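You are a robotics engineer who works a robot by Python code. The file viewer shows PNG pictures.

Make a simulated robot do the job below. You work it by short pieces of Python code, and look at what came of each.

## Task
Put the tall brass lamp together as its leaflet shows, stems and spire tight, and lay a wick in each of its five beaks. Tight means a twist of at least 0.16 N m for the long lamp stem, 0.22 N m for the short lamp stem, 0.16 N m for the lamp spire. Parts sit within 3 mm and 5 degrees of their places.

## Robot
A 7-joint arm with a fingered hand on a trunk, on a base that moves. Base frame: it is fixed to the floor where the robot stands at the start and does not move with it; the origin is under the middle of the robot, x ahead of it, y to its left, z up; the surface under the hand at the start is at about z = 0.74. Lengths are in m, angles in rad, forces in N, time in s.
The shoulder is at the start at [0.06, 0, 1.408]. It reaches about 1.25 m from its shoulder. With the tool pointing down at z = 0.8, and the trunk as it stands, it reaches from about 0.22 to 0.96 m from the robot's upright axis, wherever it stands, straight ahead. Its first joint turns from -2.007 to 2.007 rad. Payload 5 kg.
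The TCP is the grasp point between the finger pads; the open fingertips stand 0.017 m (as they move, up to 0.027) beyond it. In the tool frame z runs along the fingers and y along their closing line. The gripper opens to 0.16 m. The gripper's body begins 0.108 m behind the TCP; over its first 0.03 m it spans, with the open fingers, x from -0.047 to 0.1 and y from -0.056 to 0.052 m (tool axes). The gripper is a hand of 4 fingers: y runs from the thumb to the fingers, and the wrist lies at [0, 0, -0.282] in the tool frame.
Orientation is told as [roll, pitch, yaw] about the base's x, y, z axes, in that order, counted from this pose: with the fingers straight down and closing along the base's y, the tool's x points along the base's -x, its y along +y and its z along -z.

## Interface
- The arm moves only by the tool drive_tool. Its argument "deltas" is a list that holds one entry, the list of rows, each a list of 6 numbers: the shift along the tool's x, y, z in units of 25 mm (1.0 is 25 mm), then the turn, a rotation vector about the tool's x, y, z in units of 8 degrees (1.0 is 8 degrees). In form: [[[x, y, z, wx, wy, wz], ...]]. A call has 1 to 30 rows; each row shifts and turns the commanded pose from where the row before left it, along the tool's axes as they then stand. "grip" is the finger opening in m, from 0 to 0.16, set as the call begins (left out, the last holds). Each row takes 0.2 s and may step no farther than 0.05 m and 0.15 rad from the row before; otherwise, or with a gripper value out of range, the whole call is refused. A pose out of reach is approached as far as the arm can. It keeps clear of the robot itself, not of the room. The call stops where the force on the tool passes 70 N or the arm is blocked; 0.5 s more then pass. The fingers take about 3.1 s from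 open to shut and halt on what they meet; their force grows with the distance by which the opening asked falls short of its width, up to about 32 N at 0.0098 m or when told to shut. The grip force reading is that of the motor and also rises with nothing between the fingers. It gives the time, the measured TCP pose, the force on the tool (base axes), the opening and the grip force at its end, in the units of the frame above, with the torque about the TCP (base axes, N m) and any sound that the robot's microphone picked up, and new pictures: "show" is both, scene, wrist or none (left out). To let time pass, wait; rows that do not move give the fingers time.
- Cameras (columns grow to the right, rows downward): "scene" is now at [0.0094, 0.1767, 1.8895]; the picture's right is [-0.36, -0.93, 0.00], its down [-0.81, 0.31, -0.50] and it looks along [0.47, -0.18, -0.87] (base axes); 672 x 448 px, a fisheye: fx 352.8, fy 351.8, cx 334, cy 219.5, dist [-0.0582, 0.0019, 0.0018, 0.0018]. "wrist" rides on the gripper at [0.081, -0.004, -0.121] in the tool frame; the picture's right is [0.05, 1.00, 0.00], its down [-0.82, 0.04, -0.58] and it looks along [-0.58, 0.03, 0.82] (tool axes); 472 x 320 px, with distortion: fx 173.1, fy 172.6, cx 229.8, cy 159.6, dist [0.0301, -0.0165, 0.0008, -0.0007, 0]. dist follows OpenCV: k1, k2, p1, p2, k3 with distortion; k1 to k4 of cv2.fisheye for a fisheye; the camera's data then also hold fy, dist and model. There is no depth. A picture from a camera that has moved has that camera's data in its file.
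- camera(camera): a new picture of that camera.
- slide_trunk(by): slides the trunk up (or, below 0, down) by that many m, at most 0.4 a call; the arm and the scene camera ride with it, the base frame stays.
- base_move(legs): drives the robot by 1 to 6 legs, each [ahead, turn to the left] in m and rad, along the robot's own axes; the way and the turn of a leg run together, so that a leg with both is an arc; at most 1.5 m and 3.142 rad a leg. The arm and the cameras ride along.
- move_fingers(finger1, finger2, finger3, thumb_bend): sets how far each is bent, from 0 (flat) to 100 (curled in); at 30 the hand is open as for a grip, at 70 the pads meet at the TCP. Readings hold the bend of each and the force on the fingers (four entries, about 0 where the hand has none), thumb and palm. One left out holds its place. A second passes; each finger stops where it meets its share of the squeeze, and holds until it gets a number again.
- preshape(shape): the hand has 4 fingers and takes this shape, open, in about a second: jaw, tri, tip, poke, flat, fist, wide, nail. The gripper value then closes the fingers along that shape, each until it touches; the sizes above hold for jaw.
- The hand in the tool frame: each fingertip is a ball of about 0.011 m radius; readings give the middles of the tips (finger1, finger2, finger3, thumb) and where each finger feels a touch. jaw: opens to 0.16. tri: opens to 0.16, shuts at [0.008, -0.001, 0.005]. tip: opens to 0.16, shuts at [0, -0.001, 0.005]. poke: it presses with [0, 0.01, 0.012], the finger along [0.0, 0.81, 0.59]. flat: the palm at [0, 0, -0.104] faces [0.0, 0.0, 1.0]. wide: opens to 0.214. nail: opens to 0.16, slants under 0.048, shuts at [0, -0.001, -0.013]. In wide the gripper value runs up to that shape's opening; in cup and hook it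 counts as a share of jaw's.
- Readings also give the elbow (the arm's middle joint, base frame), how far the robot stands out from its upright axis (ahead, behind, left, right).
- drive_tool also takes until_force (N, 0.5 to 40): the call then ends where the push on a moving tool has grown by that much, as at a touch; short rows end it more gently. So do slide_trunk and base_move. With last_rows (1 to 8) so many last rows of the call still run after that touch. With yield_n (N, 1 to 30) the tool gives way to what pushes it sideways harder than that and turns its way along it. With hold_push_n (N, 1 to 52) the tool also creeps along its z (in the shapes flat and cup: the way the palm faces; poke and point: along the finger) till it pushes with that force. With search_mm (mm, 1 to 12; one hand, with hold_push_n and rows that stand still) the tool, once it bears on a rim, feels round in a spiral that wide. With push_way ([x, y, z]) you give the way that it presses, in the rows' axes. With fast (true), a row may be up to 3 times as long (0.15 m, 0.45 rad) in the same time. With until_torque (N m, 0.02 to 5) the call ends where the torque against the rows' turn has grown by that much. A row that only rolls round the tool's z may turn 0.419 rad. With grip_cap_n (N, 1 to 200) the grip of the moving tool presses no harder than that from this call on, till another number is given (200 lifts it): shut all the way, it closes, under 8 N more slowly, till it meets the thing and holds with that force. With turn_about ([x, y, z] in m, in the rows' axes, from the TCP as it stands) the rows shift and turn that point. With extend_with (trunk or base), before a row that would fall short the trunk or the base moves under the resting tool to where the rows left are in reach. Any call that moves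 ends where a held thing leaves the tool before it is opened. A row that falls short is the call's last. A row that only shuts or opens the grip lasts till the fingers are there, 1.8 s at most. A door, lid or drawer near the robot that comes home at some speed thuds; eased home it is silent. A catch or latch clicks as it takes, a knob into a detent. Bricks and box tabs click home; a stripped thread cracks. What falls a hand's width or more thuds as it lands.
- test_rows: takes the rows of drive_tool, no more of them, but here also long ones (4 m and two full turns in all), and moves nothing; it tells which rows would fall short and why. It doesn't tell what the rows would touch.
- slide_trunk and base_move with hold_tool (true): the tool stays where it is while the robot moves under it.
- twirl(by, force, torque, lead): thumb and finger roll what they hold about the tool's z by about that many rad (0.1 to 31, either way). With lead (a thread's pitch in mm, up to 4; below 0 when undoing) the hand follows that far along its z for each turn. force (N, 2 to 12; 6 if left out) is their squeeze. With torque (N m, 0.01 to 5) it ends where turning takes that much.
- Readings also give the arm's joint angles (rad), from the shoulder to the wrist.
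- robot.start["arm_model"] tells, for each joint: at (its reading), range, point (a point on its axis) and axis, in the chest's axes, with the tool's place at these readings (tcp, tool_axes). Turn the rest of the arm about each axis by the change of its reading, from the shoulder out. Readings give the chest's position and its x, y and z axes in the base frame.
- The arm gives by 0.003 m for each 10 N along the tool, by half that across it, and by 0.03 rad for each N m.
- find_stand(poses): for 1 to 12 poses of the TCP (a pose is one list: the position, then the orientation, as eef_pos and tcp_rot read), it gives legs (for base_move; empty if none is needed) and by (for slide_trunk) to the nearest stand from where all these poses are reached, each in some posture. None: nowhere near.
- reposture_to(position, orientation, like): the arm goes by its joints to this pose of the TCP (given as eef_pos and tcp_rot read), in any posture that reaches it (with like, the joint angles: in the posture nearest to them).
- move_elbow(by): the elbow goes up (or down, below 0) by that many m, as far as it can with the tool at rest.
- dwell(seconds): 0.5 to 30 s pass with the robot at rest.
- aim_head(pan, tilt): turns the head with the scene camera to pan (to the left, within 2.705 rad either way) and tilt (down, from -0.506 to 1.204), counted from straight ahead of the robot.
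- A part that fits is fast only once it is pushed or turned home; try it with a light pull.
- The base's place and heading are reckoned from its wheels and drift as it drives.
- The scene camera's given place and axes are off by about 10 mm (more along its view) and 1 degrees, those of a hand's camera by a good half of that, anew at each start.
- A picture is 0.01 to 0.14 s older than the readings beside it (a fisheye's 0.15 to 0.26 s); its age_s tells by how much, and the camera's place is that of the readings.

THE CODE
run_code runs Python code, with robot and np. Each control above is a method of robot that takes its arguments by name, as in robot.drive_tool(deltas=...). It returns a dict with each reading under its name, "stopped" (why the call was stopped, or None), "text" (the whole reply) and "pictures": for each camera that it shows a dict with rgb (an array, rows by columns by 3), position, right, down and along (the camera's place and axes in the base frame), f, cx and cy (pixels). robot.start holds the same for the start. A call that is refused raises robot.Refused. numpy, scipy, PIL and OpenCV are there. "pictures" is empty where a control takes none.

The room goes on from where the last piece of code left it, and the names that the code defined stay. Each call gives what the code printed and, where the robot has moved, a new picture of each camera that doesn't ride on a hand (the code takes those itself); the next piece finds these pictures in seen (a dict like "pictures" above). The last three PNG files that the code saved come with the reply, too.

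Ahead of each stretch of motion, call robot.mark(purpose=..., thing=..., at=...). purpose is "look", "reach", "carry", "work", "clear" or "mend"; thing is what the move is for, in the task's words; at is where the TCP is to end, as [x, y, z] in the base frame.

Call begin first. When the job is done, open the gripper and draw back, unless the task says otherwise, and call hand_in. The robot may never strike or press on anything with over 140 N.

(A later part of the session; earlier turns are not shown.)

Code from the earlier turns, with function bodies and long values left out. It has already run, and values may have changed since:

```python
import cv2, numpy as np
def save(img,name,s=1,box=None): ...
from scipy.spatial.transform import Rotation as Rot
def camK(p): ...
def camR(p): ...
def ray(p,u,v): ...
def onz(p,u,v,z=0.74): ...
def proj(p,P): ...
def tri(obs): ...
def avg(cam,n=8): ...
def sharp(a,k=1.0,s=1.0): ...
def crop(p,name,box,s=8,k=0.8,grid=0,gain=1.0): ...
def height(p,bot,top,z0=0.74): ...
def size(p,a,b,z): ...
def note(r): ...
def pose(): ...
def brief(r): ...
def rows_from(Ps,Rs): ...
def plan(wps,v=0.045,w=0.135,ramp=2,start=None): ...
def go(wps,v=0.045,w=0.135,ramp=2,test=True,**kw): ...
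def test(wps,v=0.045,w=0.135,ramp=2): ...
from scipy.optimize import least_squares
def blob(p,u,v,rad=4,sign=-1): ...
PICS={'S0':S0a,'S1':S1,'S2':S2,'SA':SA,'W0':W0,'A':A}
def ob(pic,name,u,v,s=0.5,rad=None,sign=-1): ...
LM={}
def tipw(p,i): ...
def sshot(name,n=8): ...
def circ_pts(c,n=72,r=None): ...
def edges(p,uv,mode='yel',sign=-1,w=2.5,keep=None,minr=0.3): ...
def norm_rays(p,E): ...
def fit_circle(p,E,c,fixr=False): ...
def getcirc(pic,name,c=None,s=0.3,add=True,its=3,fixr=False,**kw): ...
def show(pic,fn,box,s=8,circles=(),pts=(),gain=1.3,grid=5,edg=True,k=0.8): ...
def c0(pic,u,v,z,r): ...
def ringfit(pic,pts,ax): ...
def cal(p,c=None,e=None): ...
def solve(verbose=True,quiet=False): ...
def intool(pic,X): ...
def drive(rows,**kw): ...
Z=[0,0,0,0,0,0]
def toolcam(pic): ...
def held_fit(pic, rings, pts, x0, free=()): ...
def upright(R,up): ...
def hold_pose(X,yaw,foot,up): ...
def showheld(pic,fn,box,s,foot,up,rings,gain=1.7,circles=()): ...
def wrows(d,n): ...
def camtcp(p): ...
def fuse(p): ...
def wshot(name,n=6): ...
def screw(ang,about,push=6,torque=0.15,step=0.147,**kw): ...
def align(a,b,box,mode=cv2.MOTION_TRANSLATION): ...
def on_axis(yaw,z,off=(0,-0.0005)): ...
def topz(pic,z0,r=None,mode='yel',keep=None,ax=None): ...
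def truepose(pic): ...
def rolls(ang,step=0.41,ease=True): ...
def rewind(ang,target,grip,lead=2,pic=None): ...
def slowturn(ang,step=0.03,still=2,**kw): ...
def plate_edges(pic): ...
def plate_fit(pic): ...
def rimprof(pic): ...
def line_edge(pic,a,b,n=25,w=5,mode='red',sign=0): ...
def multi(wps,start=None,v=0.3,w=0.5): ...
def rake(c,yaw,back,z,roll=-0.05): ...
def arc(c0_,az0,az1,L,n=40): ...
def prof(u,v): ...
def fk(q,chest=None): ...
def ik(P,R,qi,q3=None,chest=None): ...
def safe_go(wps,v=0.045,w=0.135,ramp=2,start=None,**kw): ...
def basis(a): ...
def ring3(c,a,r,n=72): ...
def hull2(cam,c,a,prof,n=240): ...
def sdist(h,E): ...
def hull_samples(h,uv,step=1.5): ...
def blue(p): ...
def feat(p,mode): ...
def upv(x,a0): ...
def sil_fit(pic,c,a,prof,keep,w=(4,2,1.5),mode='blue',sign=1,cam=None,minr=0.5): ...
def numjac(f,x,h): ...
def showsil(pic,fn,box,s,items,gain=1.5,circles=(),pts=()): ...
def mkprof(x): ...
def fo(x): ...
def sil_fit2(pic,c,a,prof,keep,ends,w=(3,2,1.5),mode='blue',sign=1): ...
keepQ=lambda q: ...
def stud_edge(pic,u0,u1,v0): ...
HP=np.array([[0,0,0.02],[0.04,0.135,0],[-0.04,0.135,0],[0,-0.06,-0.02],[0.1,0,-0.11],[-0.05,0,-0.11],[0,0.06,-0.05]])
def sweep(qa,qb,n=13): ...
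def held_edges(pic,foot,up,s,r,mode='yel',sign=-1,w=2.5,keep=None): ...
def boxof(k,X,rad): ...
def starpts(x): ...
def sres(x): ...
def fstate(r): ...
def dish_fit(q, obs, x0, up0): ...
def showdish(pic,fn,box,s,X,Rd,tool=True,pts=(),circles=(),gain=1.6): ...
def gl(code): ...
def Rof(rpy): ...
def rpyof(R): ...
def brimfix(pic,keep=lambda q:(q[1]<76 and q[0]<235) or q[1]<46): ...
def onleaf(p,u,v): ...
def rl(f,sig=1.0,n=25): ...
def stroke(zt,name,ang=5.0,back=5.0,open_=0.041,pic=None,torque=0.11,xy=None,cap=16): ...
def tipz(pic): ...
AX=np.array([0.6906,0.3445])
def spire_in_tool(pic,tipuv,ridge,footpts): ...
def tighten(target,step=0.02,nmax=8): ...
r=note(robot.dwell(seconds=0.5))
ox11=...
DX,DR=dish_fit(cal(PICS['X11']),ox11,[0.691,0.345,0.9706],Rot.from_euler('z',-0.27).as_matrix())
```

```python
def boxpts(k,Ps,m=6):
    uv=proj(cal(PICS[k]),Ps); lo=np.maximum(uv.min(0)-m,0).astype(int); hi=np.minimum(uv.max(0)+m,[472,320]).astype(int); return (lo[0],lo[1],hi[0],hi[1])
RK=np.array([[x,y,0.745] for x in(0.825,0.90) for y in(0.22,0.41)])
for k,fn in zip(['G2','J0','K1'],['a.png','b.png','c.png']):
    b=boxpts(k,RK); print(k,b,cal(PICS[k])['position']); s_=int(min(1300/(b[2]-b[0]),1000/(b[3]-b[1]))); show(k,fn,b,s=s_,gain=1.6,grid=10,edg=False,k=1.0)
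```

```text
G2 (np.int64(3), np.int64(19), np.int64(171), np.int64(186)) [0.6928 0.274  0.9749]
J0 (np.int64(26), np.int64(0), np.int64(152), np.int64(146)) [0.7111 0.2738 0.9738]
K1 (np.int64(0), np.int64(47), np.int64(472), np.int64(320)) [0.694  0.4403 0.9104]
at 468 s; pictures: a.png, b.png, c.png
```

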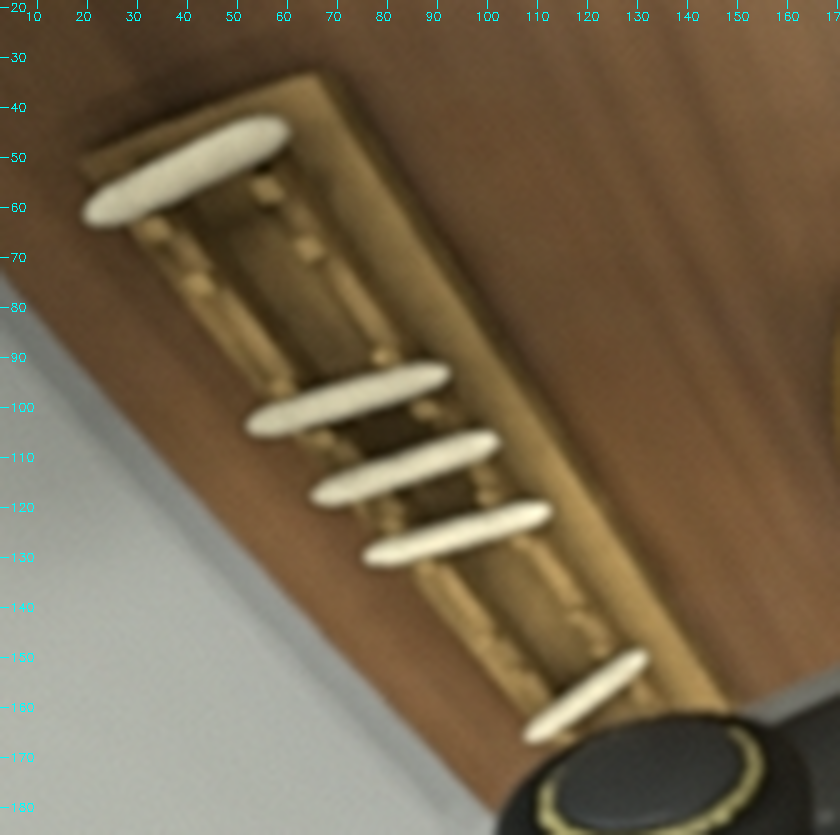

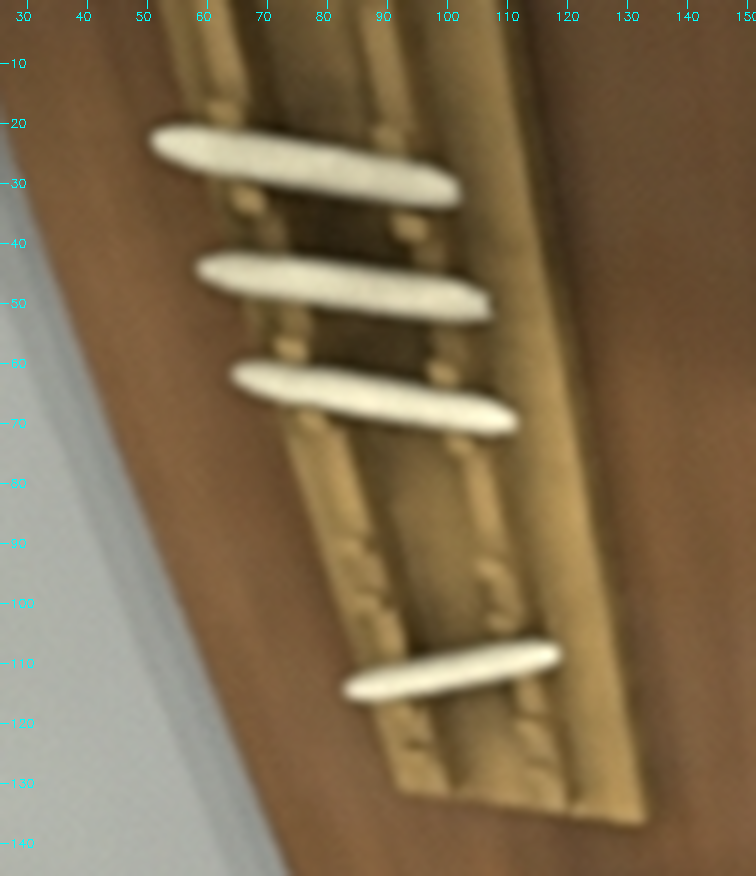

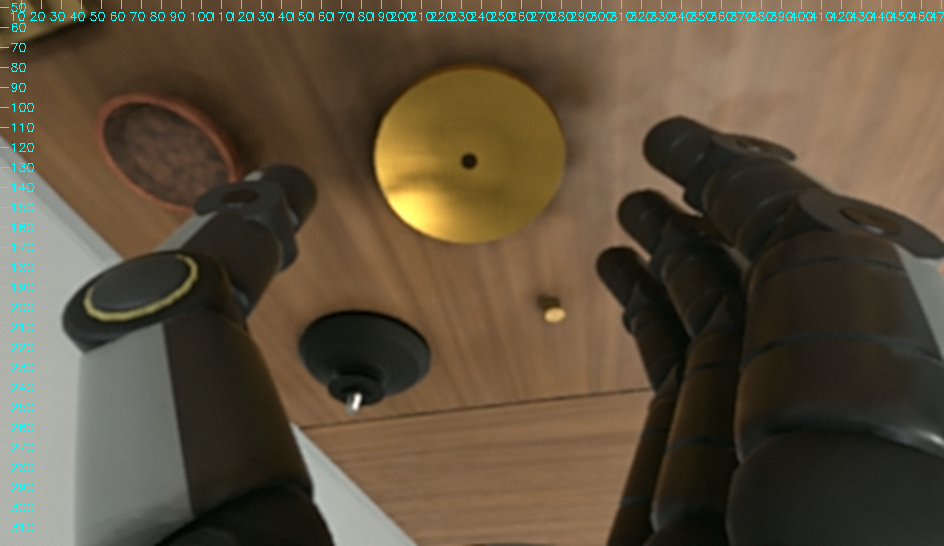

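```python
b=boxpts('I1',RK); show('I1','a.png',b,s=7,gain=1.6,grid=10,edg=False,k=1.0); print(b)
WO={'G2':{'5b':(19.5,61.5),'5a':(60.5,44),'4b':(52,104),'4a':(92.5,92.8),'3b':(65,118),'3a':(102.3,106.3),'2b':(75.5,130),'2a':(112.7,120.3),'1b':(107.8,166.5),'1a':(132.3,149.3)},
'J0':{'4b':(50.5,22.7),'4a':(102.3,31.7),'3b':(58,44),'3a':(107.5,50.7),'2b':(64,61.7),'2a':(111.7,70),'1b':(82.7,114.7),'1a':(119,108)},
'X11':{'1a':(307,27.5),'2a':(311.7,54.5),'2b':(340.5,40.2),'3a':(314,65),'3b':(341.8,49.7),'4a':(316.3,72.7),'4b':(343.8,59.7),'5a':(320.5,96),'5b':(345.8,82.7)},
'V21':{'1a':(305.3,85.8),'1b':(333.7,78.3),'2a':(297,109),'2b':(322,111.2),'3a':(294.3,118.3),'3b':(318.5,119),'4b':(316,127.3),'5b':(308,145.2)}}
WK={}
for i in '12345':
    for e in 'ab':
        oo=[(cal(PICS[k]),*o[i+e]) for k,o in WO.items() if i+e in o]; X,er=tri(oo); WK[i+e]=X; print(i+e,X,er,LM['w'+i+e])
    d=WK[i+'b']-WK[i+'a']; print('   len',np.linalg.norm(d).round(4),'az',np.degrees(np.arctan2(d[1],d[0])).round(1))
```

```text
(np.int64(321), np.int64(0), np.int64(422), np.int64(169))
1a [0.8452 0.3584 0.7568] [0.0008 0.0001 0.0008 0.0007] [0.8424 0.3574 0.759 ]
1b [0.8923 0.3713 0.7582] [0.0002 0.0002 0.    ] [0.8944 0.3721 0.7572]
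   len 0.0488 az 15.4
2a [0.8411 0.3148 0.757 ] [0.0002 0.0003 0.0007 0.0008] [0.8369 0.3151 0.7622]
2b [0.891  0.311  0.7574] [0.0004 0.0004 0.0003 0.0003] [0.8899 0.3111 0.7588]
   len 0.05 az -4.4
3a [0.8395 0.2962 0.7587] [0.0001 0.0001 0.0007 0.0007] [0.8386 0.2968 0.7589]
3b [0.8899 0.2946 0.7573] [0.0003 0.0003 0.0002 0.0004] [0.8913 0.2938 0.7557]
   len 0.0505 az -1.9
4a [0.8411 0.2803 0.7559] [0.0004 0.0003 0.0001] [0.8367 0.2809 0.7609]
4b [0.8899 0.2764 0.7576] [0.0001 0.0001 0.0001 0.0001] [0.8899 0.2764 0.758 ]
   len 0.049 az -4.5
5a [0.8362 0.2326 0.757 ] [0.0004 0.0004] [0.8338 0.2331 0.7594]
5b [0.8864 0.2316 0.7557] [0.0004 0.0001 0.0003] [0.8885 0.2314 0.7548]
   len 0.0503 az -1.1
at 468 s; pictures: a.png
```

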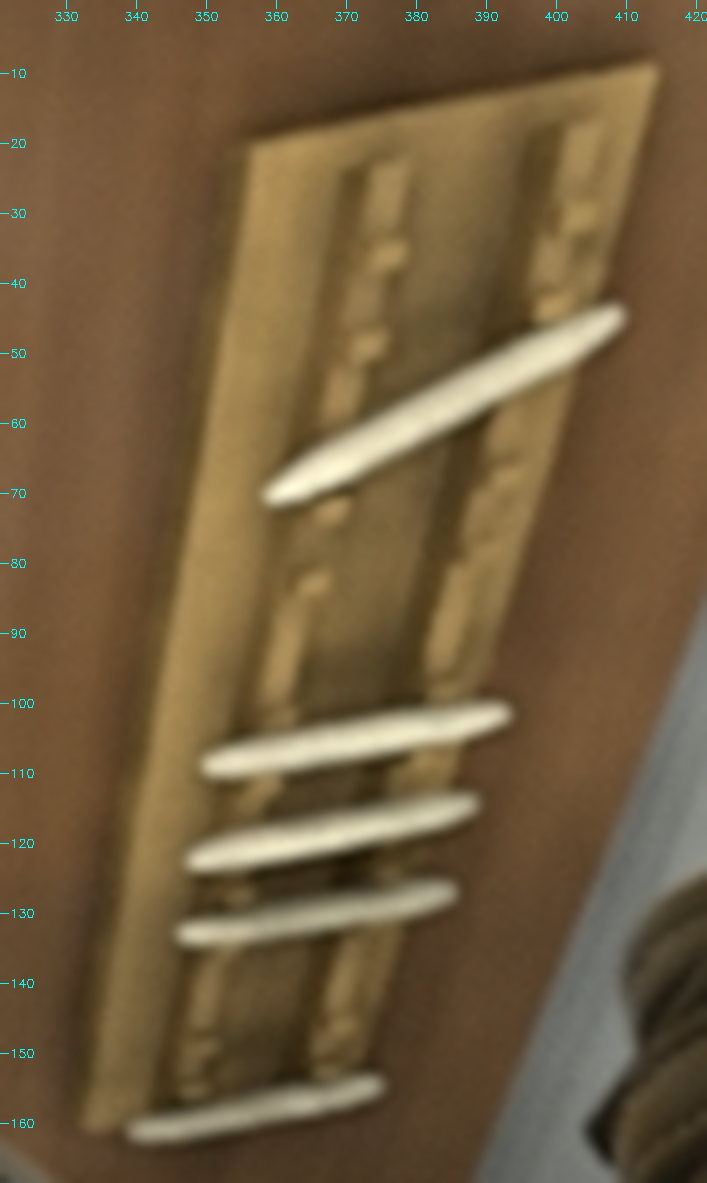

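```python
pI,pG,pJ=[cal(PICS[k]) for k in('I1','G2','J0')]
for nm,oo in dict(n2a=[(pI,365.5,83),(pG,117.5,142),(pJ,107,95)],n2b=[(pI,368,72),(pG,122,148),(pJ,109,103)],n3a=[(pI,357,113),(pG,99.5,117.5),(pJ,99.3,61.5)],n4=[(pI,353.5,127),(pG,87.3,100.3),(pJ,93.7,37.3)],n5=[(pI,349,150),(pG,64,68)],f5=[(pI,368.5,147),(pG,42,75.5)],
   c1=[(pI,356.5,20.5),(pJ,133,136.5),(cal(PICS['V21']),308.7,56)],c2=[(pI,414,9),(pJ,92,131),(cal(PICS['V21']),340,58.5)],c3=[(pI,333,160.5),(pG,66,33.5)]).items(): print(nm,*tri(oo))
for nm,(p_,u,v) in dict(nA=(pI,376,36),nB=(pI,373,49),fA=(pI,403,30.5),fB=(pI,399.5,43),nE=(pI,376,23),fE=(pI,404,18),g1=(pG,55.5,56.3),g2=(pG,64,68),g3=(pG,33.3,64.5),g4=(pG,42,75.5),j1=(pJ,90,21.7),j2=(pJ,93.7,37.3),j3=(pJ,62.5,17.7),j4=(pJ,67,33),j5=(pJ,99.3,61.5),j6=(pJ,73.7,57.5)).items(): print(nm,onz(p_,u,v,0.757))
for k,o in dict(I1={'1a':(358,70.5),'1b':(409.7,44.3),'2a':(349.3,109),'2b':(393.5,101.3),'3a':(347,122.7),'3b':(388.7,114.3),'4a':(345.7,133.3),'4b':(385.7,126.7),'5a':(338.7,161.3),'5b':(375.3,154.5)}).items(): WO[k]=o
for i in '12345':
    for e in 'ab':
        oo=[(cal(PICS[k]),*o[i+e]) for k,o in WO.items() if i+e in o]; WK[i+e]=tri(oo)[0]
    d=WK[i+'b']-WK[i+'a']; print(i,(WK[i+'a']+WK[i+'b'])/2,'len',np.linalg.norm(d).round(4),'az',np.degrees(np.arctan2(d[1],d[0])).round(1))
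p=cal(PICS['X7']); print('edge',[onz(p,u,v,0.74) for u,v in((366,10),(366,120))])
p=cal(PICS['V21']); print('edge',[onz(p,u,v,0.74) for u,v in((349.5,87),(319,154))])
save(np.clip(PICS['V21']['f32']*1.5,0,255).astype(np.uint8),'a.png',3)
save(np.clip(PICS['I1']['f32']*1.5,0,255).astype(np.uint8),'b.png',3)
```

```text
n2a [0.8536 0.3423 0.759 ] [0.     0.0006 0.0005]
n2b [0.8561 0.353  0.7562] [0.     0.0005 0.0005]
n3a [0.8502 0.3068 0.7598] [0.001  0.0008 0.0006]
n4 [0.8505 0.2856 0.7569] [0.0011 0.0006 0.0005]
n5 [0.8464 0.2513 0.76  ] [0.0004 0.0004]
f5 [0.8721 0.2499 0.7604] [0.0005 0.0005]
c1 [0.8429 0.4041 0.7459] [0.0003 0.0001 0.0004]
c2 [0.899  0.401  0.7459] [0.0003 0.0001 0.0005]
c3 [0.8325 0.2249 0.7448] [0.0006 0.0006]
nA [0.8578 0.387  0.757 ]
nB [0.8569 0.3756 0.757 ]
fA [0.8836 0.3854 0.757 ]
fB [0.8827 0.3746 0.757 ]
nE [0.8558 0.3984 0.757 ]
fE [0.8821 0.3962 0.757 ]
g1 [0.8486 0.2397 0.757 ]
g2 [0.8491 0.2509 0.757 ]
g3 [0.8751 0.2384 0.757 ]
g4 [0.8756 0.2494 0.757 ]
j1 [0.8504 0.2729 0.757 ]
j2 [0.8511 0.2857 0.757 ]
j3 [0.8766 0.2717 0.757 ]
j4 [0.8771 0.2842 0.757 ]
j5 [0.8524 0.3077 0.757 ]
j6 [0.8789 0.3063 0.757 ]
1 [0.8685 0.3647 0.7578] len 0.049 az 15.4
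2 [0.8657 0.3128 0.7578] len 0.0502 az -4.3
3 [0.8644 0.2954 0.7584] len 0.0502 az -1.9
4 [0.8648 0.2783 0.7579] len 0.0499 az -4.4
5 [0.8604 0.2324 0.7577] len 0.0504 az -1.0
edge [array([0.9375, 0.3191, 0.74  ]), array([0.9221, 0.1028, 0.74  ])]
edge [array([0.9388, 0.3537, 0.74  ]), array([0.9283, 0.1988, 0.74  ])]
at 468 s; pictures: a.png, b.png
```

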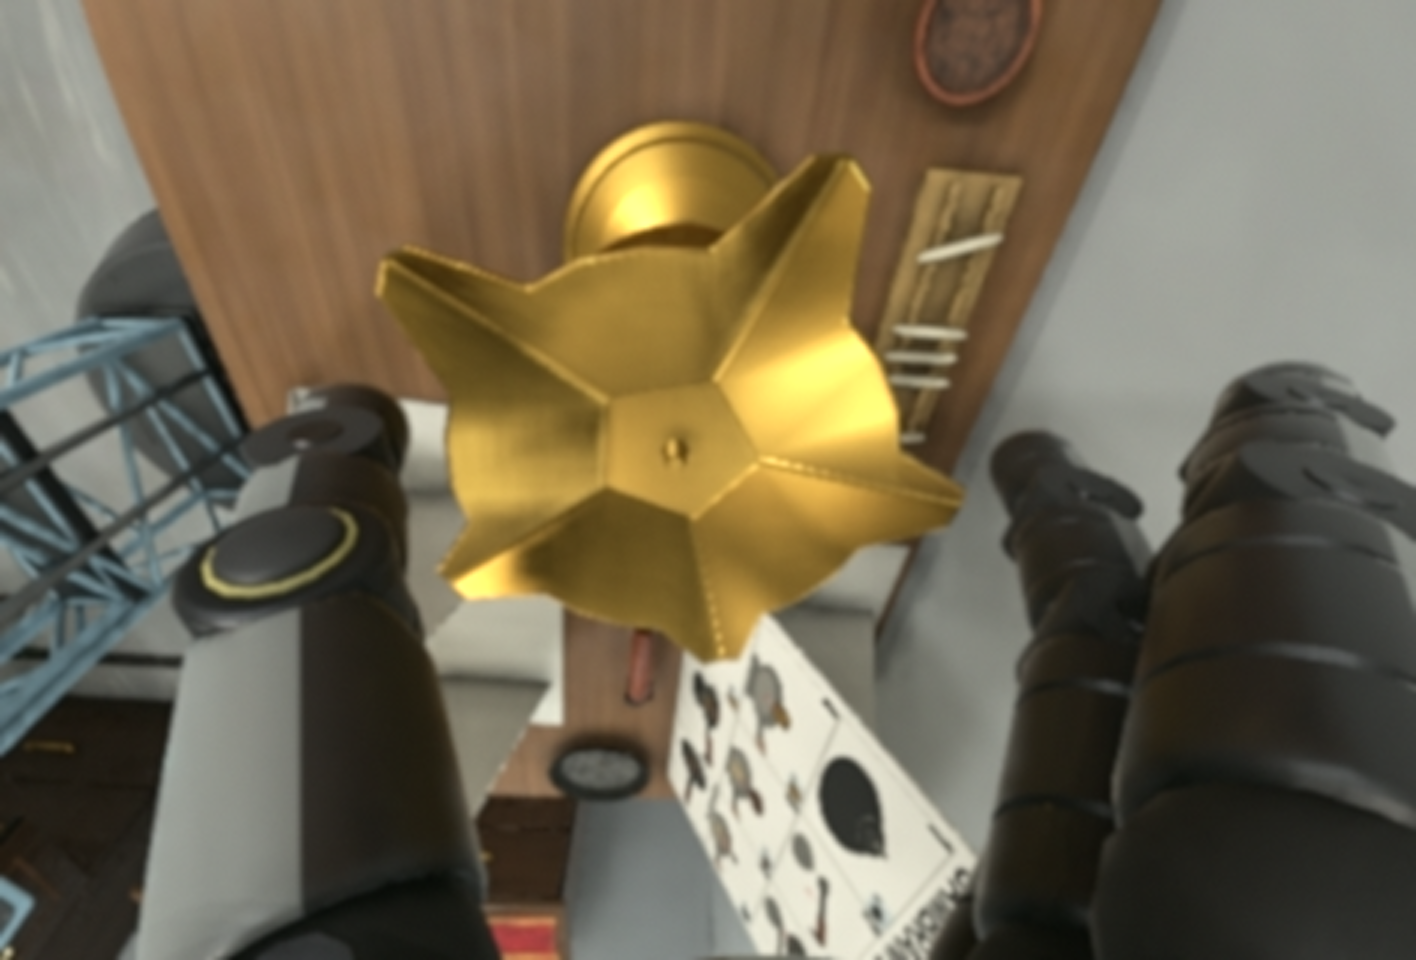

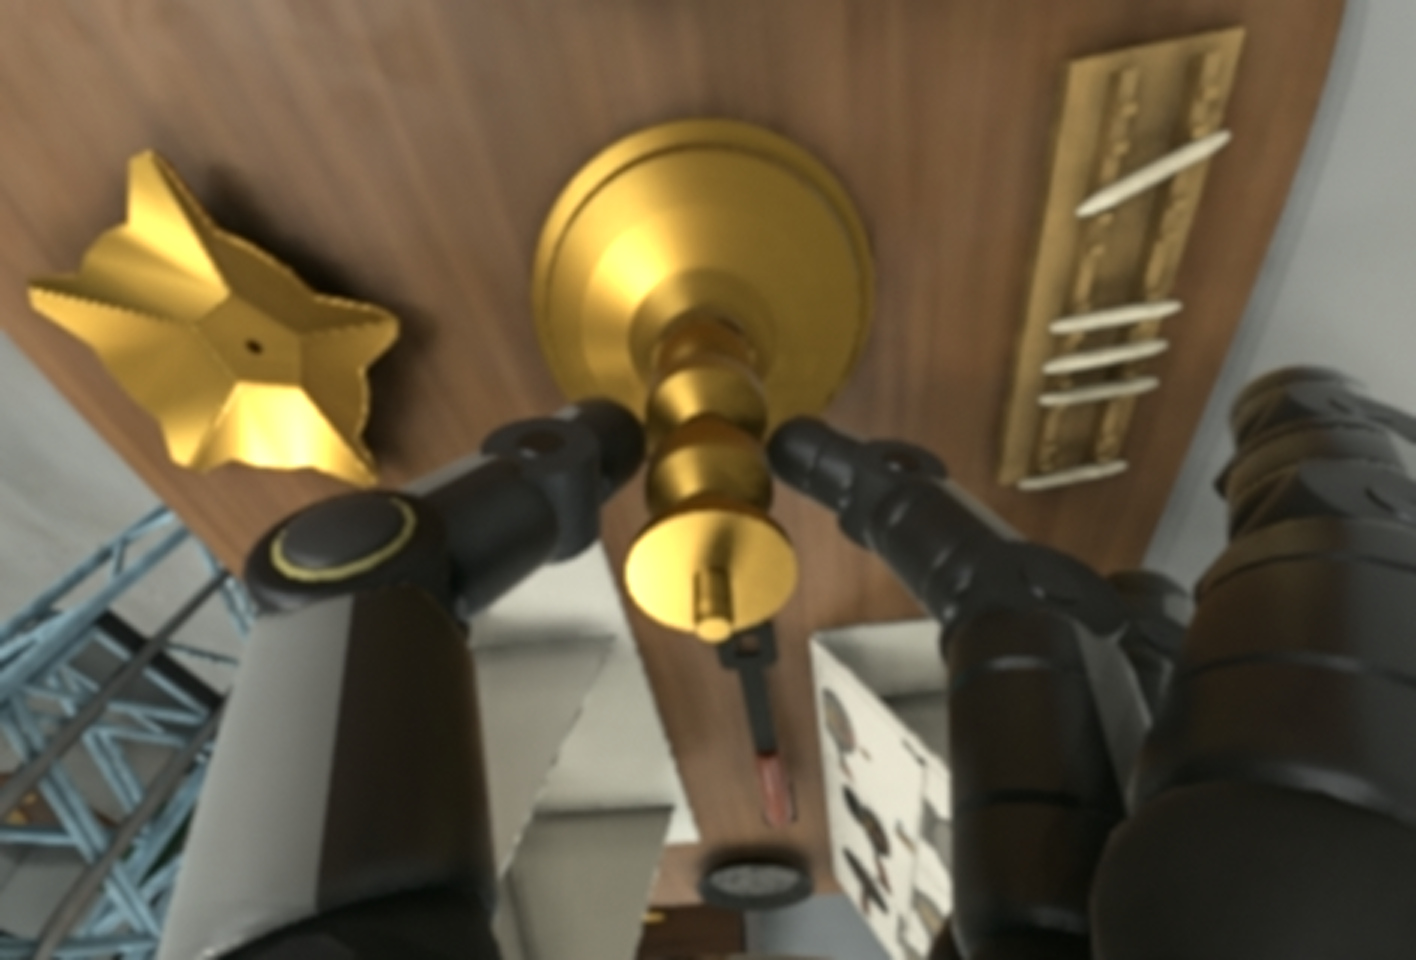

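```python
show('V21','a.png',(300,0,400,160),s=6,gain=1.6,grid=10,edg=False)
show('G2','b.png',(0,60,130,220),s=6,gain=1.6,grid=10,edg=False)
save(np.clip(PICS['X7']['f32']*1.5,0,255).astype(np.uint8),'c.png',3)
print(HP)
```

```text
[[ 0.     0.     0.02 ]
 [ 0.04   0.135  0.   ]
 [-0.04   0.135  0.   ]
 [ 0.    -0.06  -0.02 ]
 [ 0.1    0.    -0.11 ]
 [-0.05   0.    -0.11 ]
 [ 0.     0.06  -0.05 ]]
at 468 s; pictures: a.png, b.png, c.png
```

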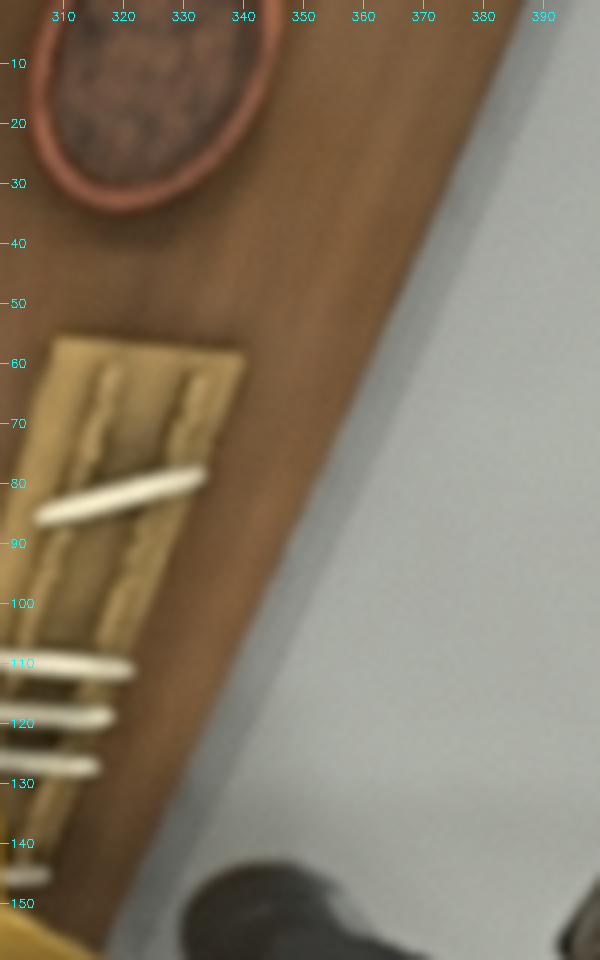

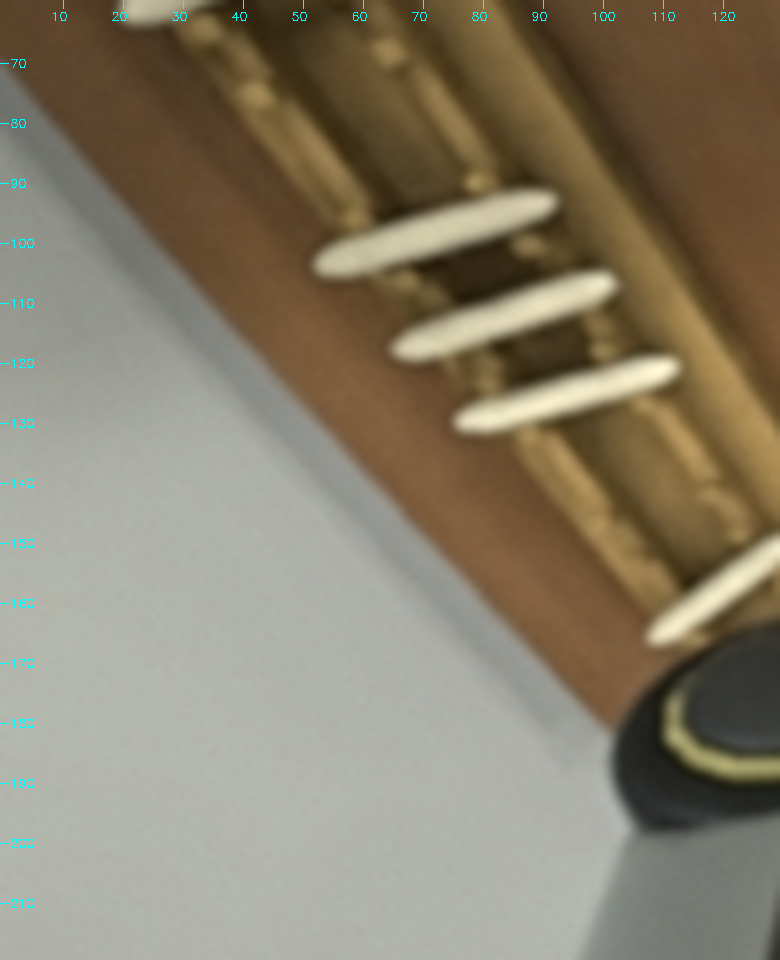

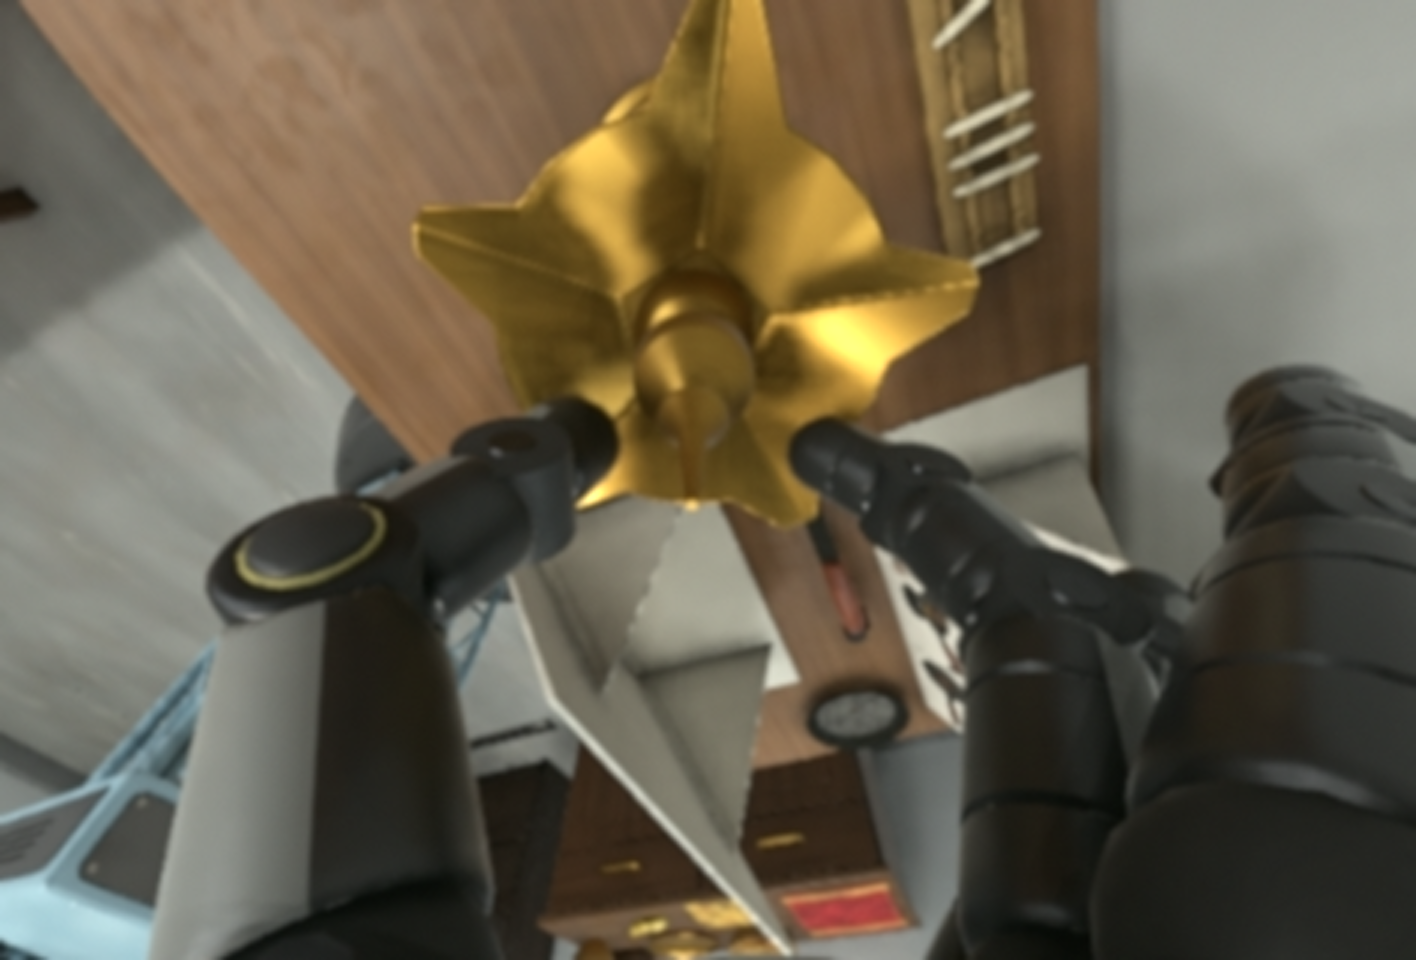

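```python
show('W1','a.png',(0,70,110,150),s=9,gain=2.2,grid=10,edg=False)
show('T1','b.png',(0,0,190,140),s=6,gain=2.2,grid=10,edg=False)
p=cal(PICS['W1']); print([onz(p,u,v,0).round(3) for u,v in((2,90),(90,115))],[onz(p,u,v,0.08).round(3) for u,v in((2,101),(92,127))])
p=cal(PICS['T1']); print([onz(p,u,v,0).round(3) for u,v in((23,1),(165,118))],[onz(p,u,v,0.08).round(3) for u,v in((2,2),(160,127))])
```

```text
[array([ 0.836, -1.33 ,  0.   ]), array([ 0.868, -0.885,  0.   ])] [array([ 0.855, -1.262,  0.08 ]), array([ 0.895, -0.832,  0.08 ])]
[array([ 0.858, -1.118,  0.   ]), array([ 0.894, -0.383,  0.   ])] [array([ 0.878, -1.136,  0.08 ]), array([ 0.915, -0.374,  0.08 ])]
at 468 s; pictures: a.png, b.png
```

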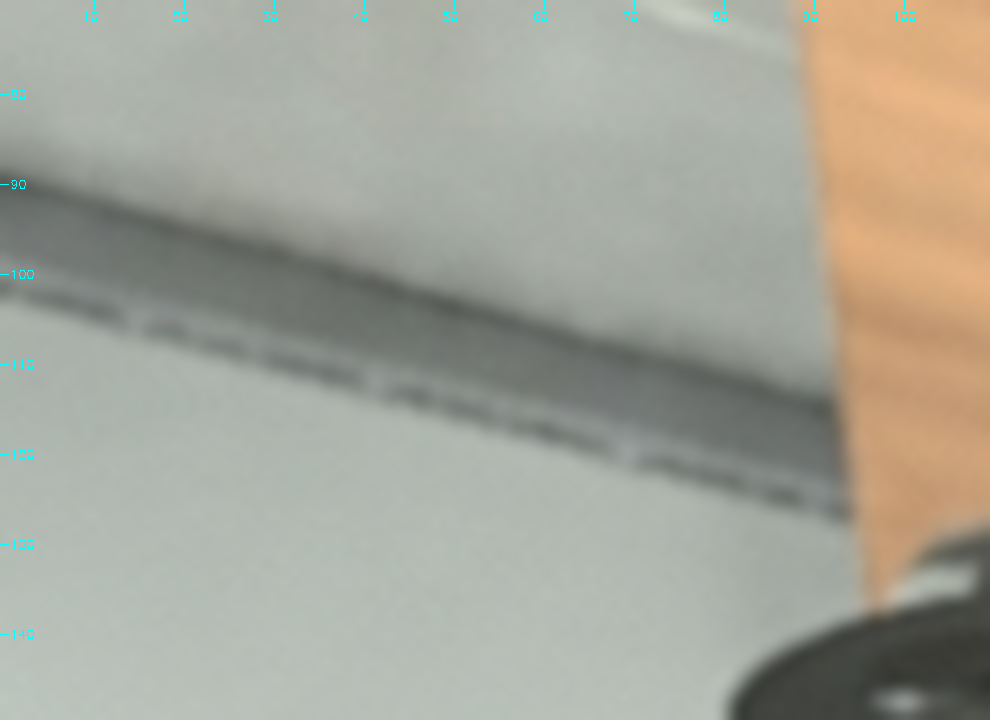

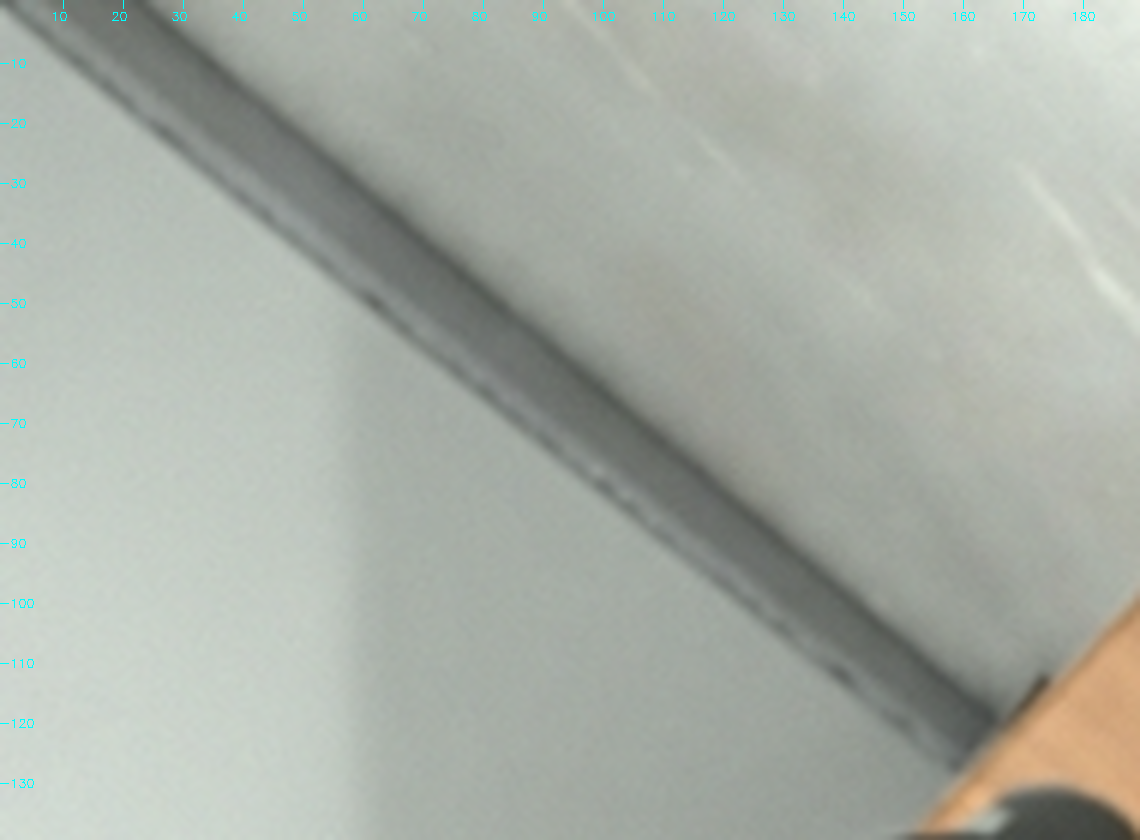

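```python
AX=np.array([0.6906,0.3448])
WC={i:(WK[i+'a']+WK[i+'b'])/2 for i in '12345'}; WA={i:float(np.arctan2(*(WK[i+'b']-WK[i+'a'])[[1,0]])) for i in '12345'}
def segd(a,b,X): t=np.clip((X-a)@(b-a)/((b-a)@(b-a)),0,1); return np.linalg.norm(a+t*(b-a)-X)
LAMP=np.array([[*AX,1.064],[*AX,1.03]]+[[AX[0]+0.079*np.cos(a),AX[1]+0.079*np.sin(a),0.99] for a in np.radians(-15.6+72*np.arange(5))])
for cz in(1.127,1.25,1.35):
    ch=np.array([0,0,cz])
    for i in '153':
        for q3 in(0.15,0.6):
            q,e=ik(np.r_[WC[i][:2],0.75],Rof([0,0,WA[i]]),np.array([-0.3,1.1,0.2,0.9,-0.1,1.1,-1.2]),q3=q3,chest=ch); P,R,J=fk(q,ch)
            print(cz,i,q3,q.round(2),round(e,4),'elbow',J[3].round(2),'j5',J[4].round(2),'wrist',J[5].round(2),'lamp',[round(min(segd(J[4],J[5],X),segd(J[3],J[4],X)),3) for X in LAMP[[0,2,6]]],'leaf',round(segd(J[4],J[5],np.array([0.574,0.241,1.0])),3))
p=cal(PICS['X7']); print('sambrani base',[onz(p,u,v,0.741).round(3) for u,v in((290,146),(362,121))],LM['sTL'])
p=cal(PICS['I1']); print('sambrani base',[onz(p,u,v,0.741).round(3) for u,v in((270.5,212),(312,207))])
c=c0('X7',0,0,0.75,0.03) if False else None
show('K1','a.png',(30,70,150,170),s=9,gain=1.8,grid=10,edg=False); show('T5','b.png',(90,15,155,85),s=12,gain=1.8,grid=10,edg=False)
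```

```text
1.127 1 0.15 [-0.36  1.22  0.15  0.96 -0.17  0.97 -1.33] 0.0 elbow [0.51 0.18 1.26] j5 [0.64 0.24 1.21] wrist [0.87 0.36 1.03] lamp [np.float64(0.096), np.float64(0.097), np.float64(0.148)] leaf 0.208
1.127 1 0.6 [-0.17  1.29  0.6   0.96 -0.67  1.06 -1.11] 0.0 elbow [0.54 0.11 1.23] j5 [0.66 0.18 1.19] wrist [0.87 0.36 1.03] lamp [np.float64(0.112), np.float64(0.095), np.float64(0.139)] leaf 0.204
1.127 5 0.15 [-0.2   1.11  0.15  1.21 -0.18  0.83 -1.16] 0.0 elbow [0.52 0.1  1.31] j5 [0.65 0.14 1.24] wrist [0.86 0.23 1.03] lamp [np.float64(0.177), np.float64(0.137), np.float64(0.157)] leaf 0.231
1.127 5 0.6 [ 0.03  1.2   0.6   1.21 -0.71  0.94 -0.88] 0.0 elbow [0.54 0.01 1.28] j5 [0.66 0.07 1.22] wrist [0.86 0.23 1.03] lamp [np.float64(0.194), np.float64(0.137), np.float64(0.163)] leaf 0.242
1.127 3 0.15 [-0.28  1.16  0.15  1.11 -0.18  0.89 -1.09] 0.0 elbow [0.51 0.14 1.29] j5 [0.65 0.19 1.23] wrist [0.86 0.3  1.03] lamp [np.float64(0.134), np.float64(0.105), np.float64(0.145)] leaf 0.218
1.127 3 0.6 [-0.06  1.24  0.6   1.11 -0.69  0.99 -0.83] 0.0 elbow [0.54 0.05 1.26] j5 [0.67 0.12 1.2 ] wrist [0.86 0.3  1.03] lamp [np.float64(0.153), np.float64(0.107), np.float64(0.147)] leaf 0.223
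1.25 1 0.15 [-0.36  1.42  0.15  0.83 -0.19  0.9  -1.34] 0.0 elbow [0.52 0.18 1.28] j5 [0.65 0.25 1.23] wrist [0.87 0.36 1.03] lamp [np.float64(0.103), np.float64(0.101), np.float64(0.157)] leaf 0.224
1.25 1 0.6 [-0.2   1.48  0.6   0.83 -0.74  0.99 -1.12] 0.0 elbow [0.55 0.12 1.26] j5 [0.67 0.19 1.2 ] wrist [0.87 0.36 1.03] lamp [np.float64(0.115), np.float64(0.099), np.float64(0.148)] leaf 0.217
1.25 5 0.15 [-0.2   1.3   0.15  1.11 -0.21  0.74 -1.15] 0.0 elbow [0.54 0.11 1.34] j5 [0.66 0.15 1.26] wrist [0.86 0.23 1.03] lamp [np.float64(0.18), np.float64(0.137), np.float64(0.163)] leaf 0.244
1.25 5 0.6 [ 0.02  1.39  0.6   1.11 -0.81  0.87 -0.85] 0.0 elbow [0.56 0.02 1.31] j5 [0.68 0.08 1.23] wrist [0.86 0.23 1.03] lamp [np.float64(0.196), np.float64(0.137), np.float64(0.167)] leaf 0.251
1.25 3 0.15 [-0.28  1.35  0.15  1.   -0.2   0.81 -1.08] 0.0 elbow [0.53 0.14 1.32] j5 [0.66 0.2  1.25] wrist [0.86 0.3  1.03] lamp [np.float64(0.139), np.float64(0.107), np.float64(0.153)] leaf 0.233
1.25 3 0.6 [-0.08  1.43  0.6   1.   -0.78  0.92 -0.82] 0.0 elbow [0.56 0.06 1.29] j5 [0.68 0.13 1.22] wrist [0.86 0.3  1.03] lamp [np.float64(0.156), np.float64(0.108), np.float64(0.153)] leaf 0.235
1.35 1 0.15 [-0.38  1.63  0.15  0.6  -0.19  0.92 -1.35] 0.0 elbow [0.52 0.19 1.28] j5 [0.65 0.25 1.22] wrist [0.87 0.36 1.03] lamp [np.float64(0.1), np.float64(0.1), np.float64(0.155)] leaf 0.22
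1.35 1 0.6 [-0.25  1.68  0.6   0.6  -0.74  0.98 -1.19] 0.0 elbow [0.53 0.15 1.26] j5 [0.66 0.21 1.21] wrist [0.87 0.36 1.03] lamp [np.float64(0.108), np.float64(0.098), np.float64(0.147)] leaf 0.213
1.35 5 0.15 [-0.21  1.48  0.15  0.96 -0.23  0.72 -1.16] 0.0 elbow [0.55 0.11 1.35] j5 [0.67 0.15 1.27] wrist [0.86 0.23 1.03] lamp [np.float64(0.181), np.float64(0.137), np.float64(0.164)] leaf 0.248
1.35 5 0.6 [-0.01  1.56  0.6   0.96 -0.86  0.84 -0.87] 0.0 elbow [0.56 0.03 1.32] j5 [0.68 0.09 1.24] wrist [0.86 0.23 1.03] lamp [np.float64(0.195), np.float64(0.137), np.float64(0.167)] leaf 0.252
1.35 3 0.15 [-0.29  1.54  0.15  0.83 -0.21  0.79 -1.09] 0.0 elbow [0.54 0.15 1.33] j5 [0.66 0.2  1.25] wrist [0.86 0.3  1.03] lamp [np.float64(0.14), np.float64(0.107), np.float64(0.154)] leaf 0.236
1.35 3 0.6 [-0.12  1.6   0.6   0.83 -0.81  0.89 -0.86] 0.0 elbow [0.55 0.08 1.3 ] j5 [0.67 0.14 1.23] wrist [0.86 0.3  1.03] lamp [np.float64(0.153), np.float64(0.108), np.float64(0.153)] leaf 0.235
sambrani base [array([0.744, 0.117, 0.741]), array([0.913, 0.105, 0.741])] [0.871  0.1087 1.0027]
sambrani base [array([0.72 , 0.116, 0.741]), array([0.803, 0.111, 0.741])]
at 468 s; pictures: a.png, b.png
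```

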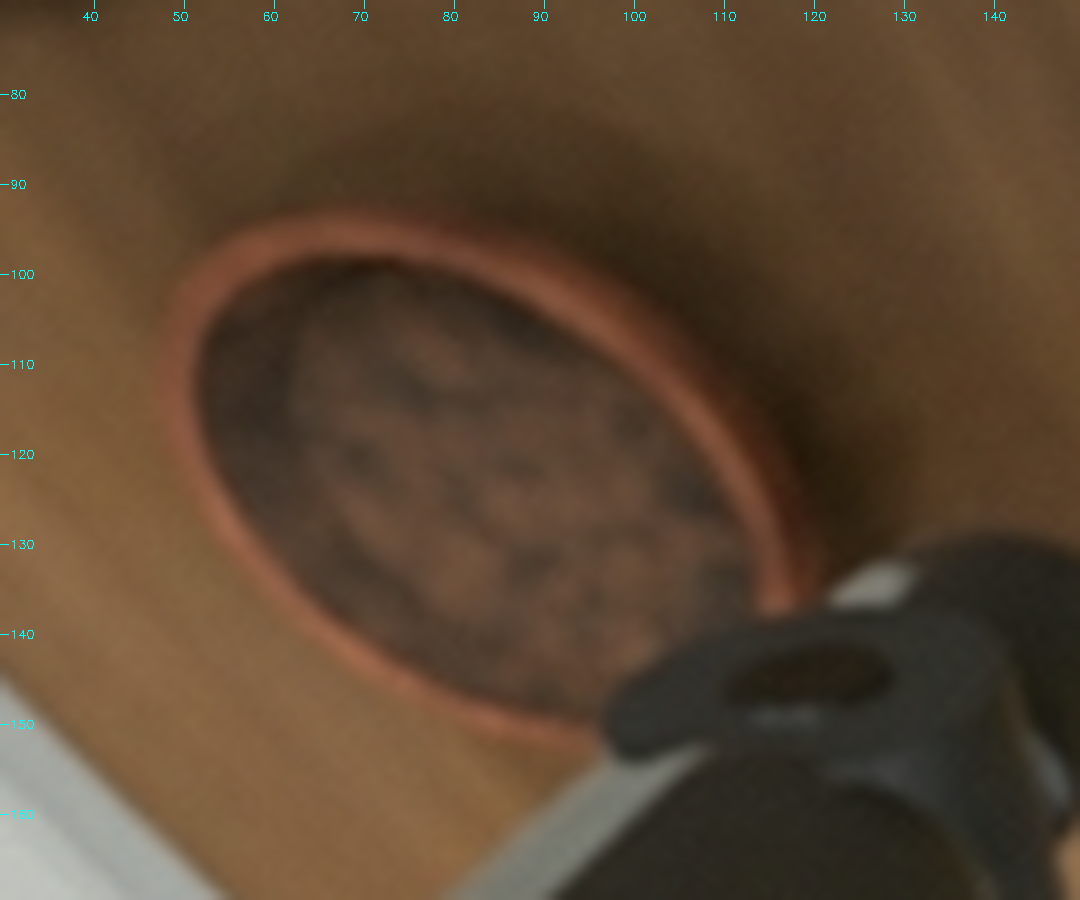

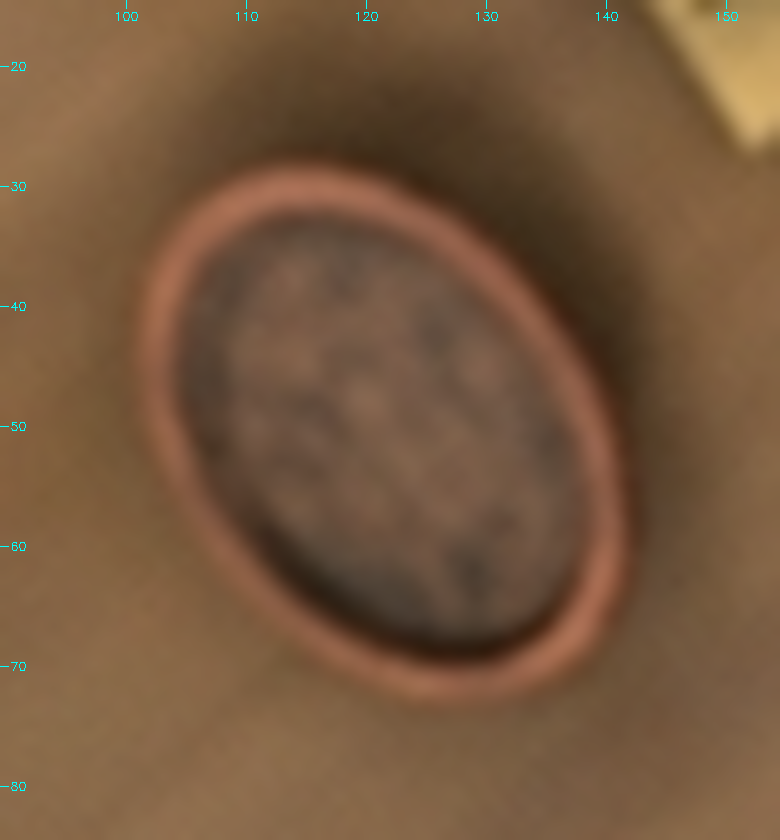

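```python
cupo={'K1':[(47.5,111),(52,98.5),(67,93),(88,99),(106,114),(115.5,131),(73,146),(56,131),(93,152.5)],'T5':[(101.3,45),(105,32.5),(115,28),(128,34),(138.5,47),(141.7,59),(137,70),(127,73),(114,67.5),(104.5,56)]}
def fc(x):
    out=[]
    for k,E in cupo.items():
        p_=cal(PICS[k]); Q=np.array([onz(p_,*e,x[2]) for e in E]); out.append(np.hypot(Q[:,0]-x[0],Q[:,1]-x[1])-x[3])
    return np.concatenate(out)*1000
s=least_squares(fc,[0.842,0.459,0.755,0.03],x_scale=.001); CUP=s.x; print('cup',CUP,np.sqrt((s.fun**2).mean()))
robot.mark(purpose='clear',thing='lamp spire',at=[0.70,0.34,1.10])
rows,Y=plan([([*AX,1.085],[0,0,-2.1]),([0.75,0.31,1.11],[0,0,-1.3]),([0.83,0.25,1.07],[0,0,-0.45]),([0.855,0.235,0.98],[0,0,-0.03])],v=0.035,w=0.14,start=truepose('X11'))
rows=[Z]*3+rows; t=robot.test_rows(deltas=[rows]); print(len(rows),t['text'])
for y in Y[::2]:
    Hh=y[:3]+HP@Rof(y[3:]).T; print(y.round(3),'maxx',Hh[:,0].max().round(3))
```

```text
cup [0.8428 0.4635 0.7633 0.029 ] 0.5762097618422931
22 every row is in reach
fingertips at the last pose, as now bent (base frame): [[0.828, 0.336, 0.977], [0.855, 0.254, 0.973], [0.888, 0.329, 0.976], [0.853, 0.208, 0.976]]
[ 0.691  0.346  1.015  0.002  0.007 -2.174] maxx 0.825
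[ 0.691  0.346  1.056  0.001  0.003 -2.151] maxx 0.825
[ 0.698  0.34   1.097  0.     0.    -1.947] maxx 0.839
[ 0.719  0.328  1.106  0.     0.    -1.675] maxx 0.857
[ 0.741  0.315  1.11   0.     0.    -1.402] maxx 0.881
[ 0.765  0.299  1.108  0.     0.    -1.13 ] maxx 0.905
[ 0.793  0.278  1.098  0.     0.    -0.858] maxx 0.921
[ 0.819  0.258  1.081  0.     0.    -0.586] maxx 0.927
[ 0.839  0.244  1.051  0.     0.    -0.314] maxx 0.919
[ 0.853  0.236  0.993  0.     0.    -0.079] maxx 0.903
at 468 s; pictures: scene
```

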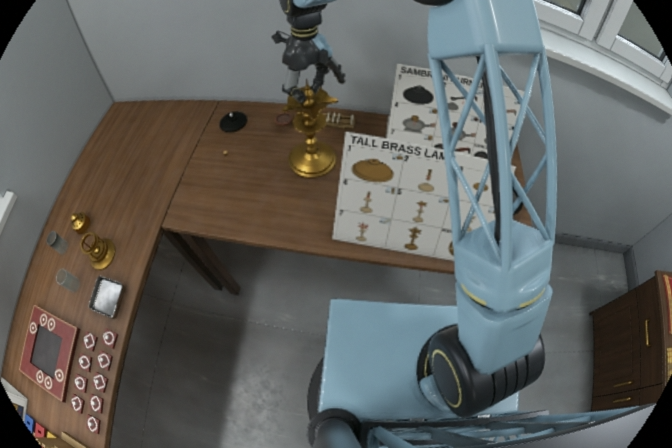

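```python
rows,Y=plan([([*AX,1.085],[0,0,-2.1]),([0.735,0.32,1.11],[0,0,-1.25]),([0.815,0.275,1.07],[0,0,-0.35]),([0.852,0.26,0.96],[0,0,-0.03])],v=0.035,w=0.14,start=truepose('X11'))
rows=[Z]*3+rows; t=robot.test_rows(deltas=[rows]); print(len(rows),t['text'][:40],max((y[:3]+HP@Rof(y[3:]).T)[:,0].max() for y in Y))
if t['text'].startswith('every'):
    r=drive(rows,grip=0.05)
    robot.mark(purpose='reach',thing='wick',at=list(map(float,WC['5'])))
    r=note(robot.preshape(shape='nail')); fstate(r)
    wshot('Y0',8); save(np.clip(PICS['Y0']['f32']*1.6,0,255).astype(np.uint8),'a.png',3)
```

```text
23 every row is in reach
fingertips at the  0.9019775016874494
t 473.7 stop None pos [0.8512, 0.2561, 0.9607] rot [-0.001, 0.004, -0.043] F [-0.7, 0.2, 0.0] T [0.01, 0.01, 0.01] w 0.051 ff 0.0 q [-0.03, 0.918, 0.532, 1.204, -0.459, 1.14, -0.949]
   | joints allow a turn about the tool's z of: [4.538, -2.269]
474.6 [[0.0293, 0.1226, -0.0124], [0.0006, 0.0909, 0.0078], [-0.0302, 0.1241, -0.0152], [0.0001, -0.09, 0.0067]] [2.0, 30.0, 1.0, 31.0] [0.0, 0.0, 0.0, 0.0, 0.0, 0.0] F [0.7, -0.2, -0.6] []
at 475 s; pictures: scene, a.png
```

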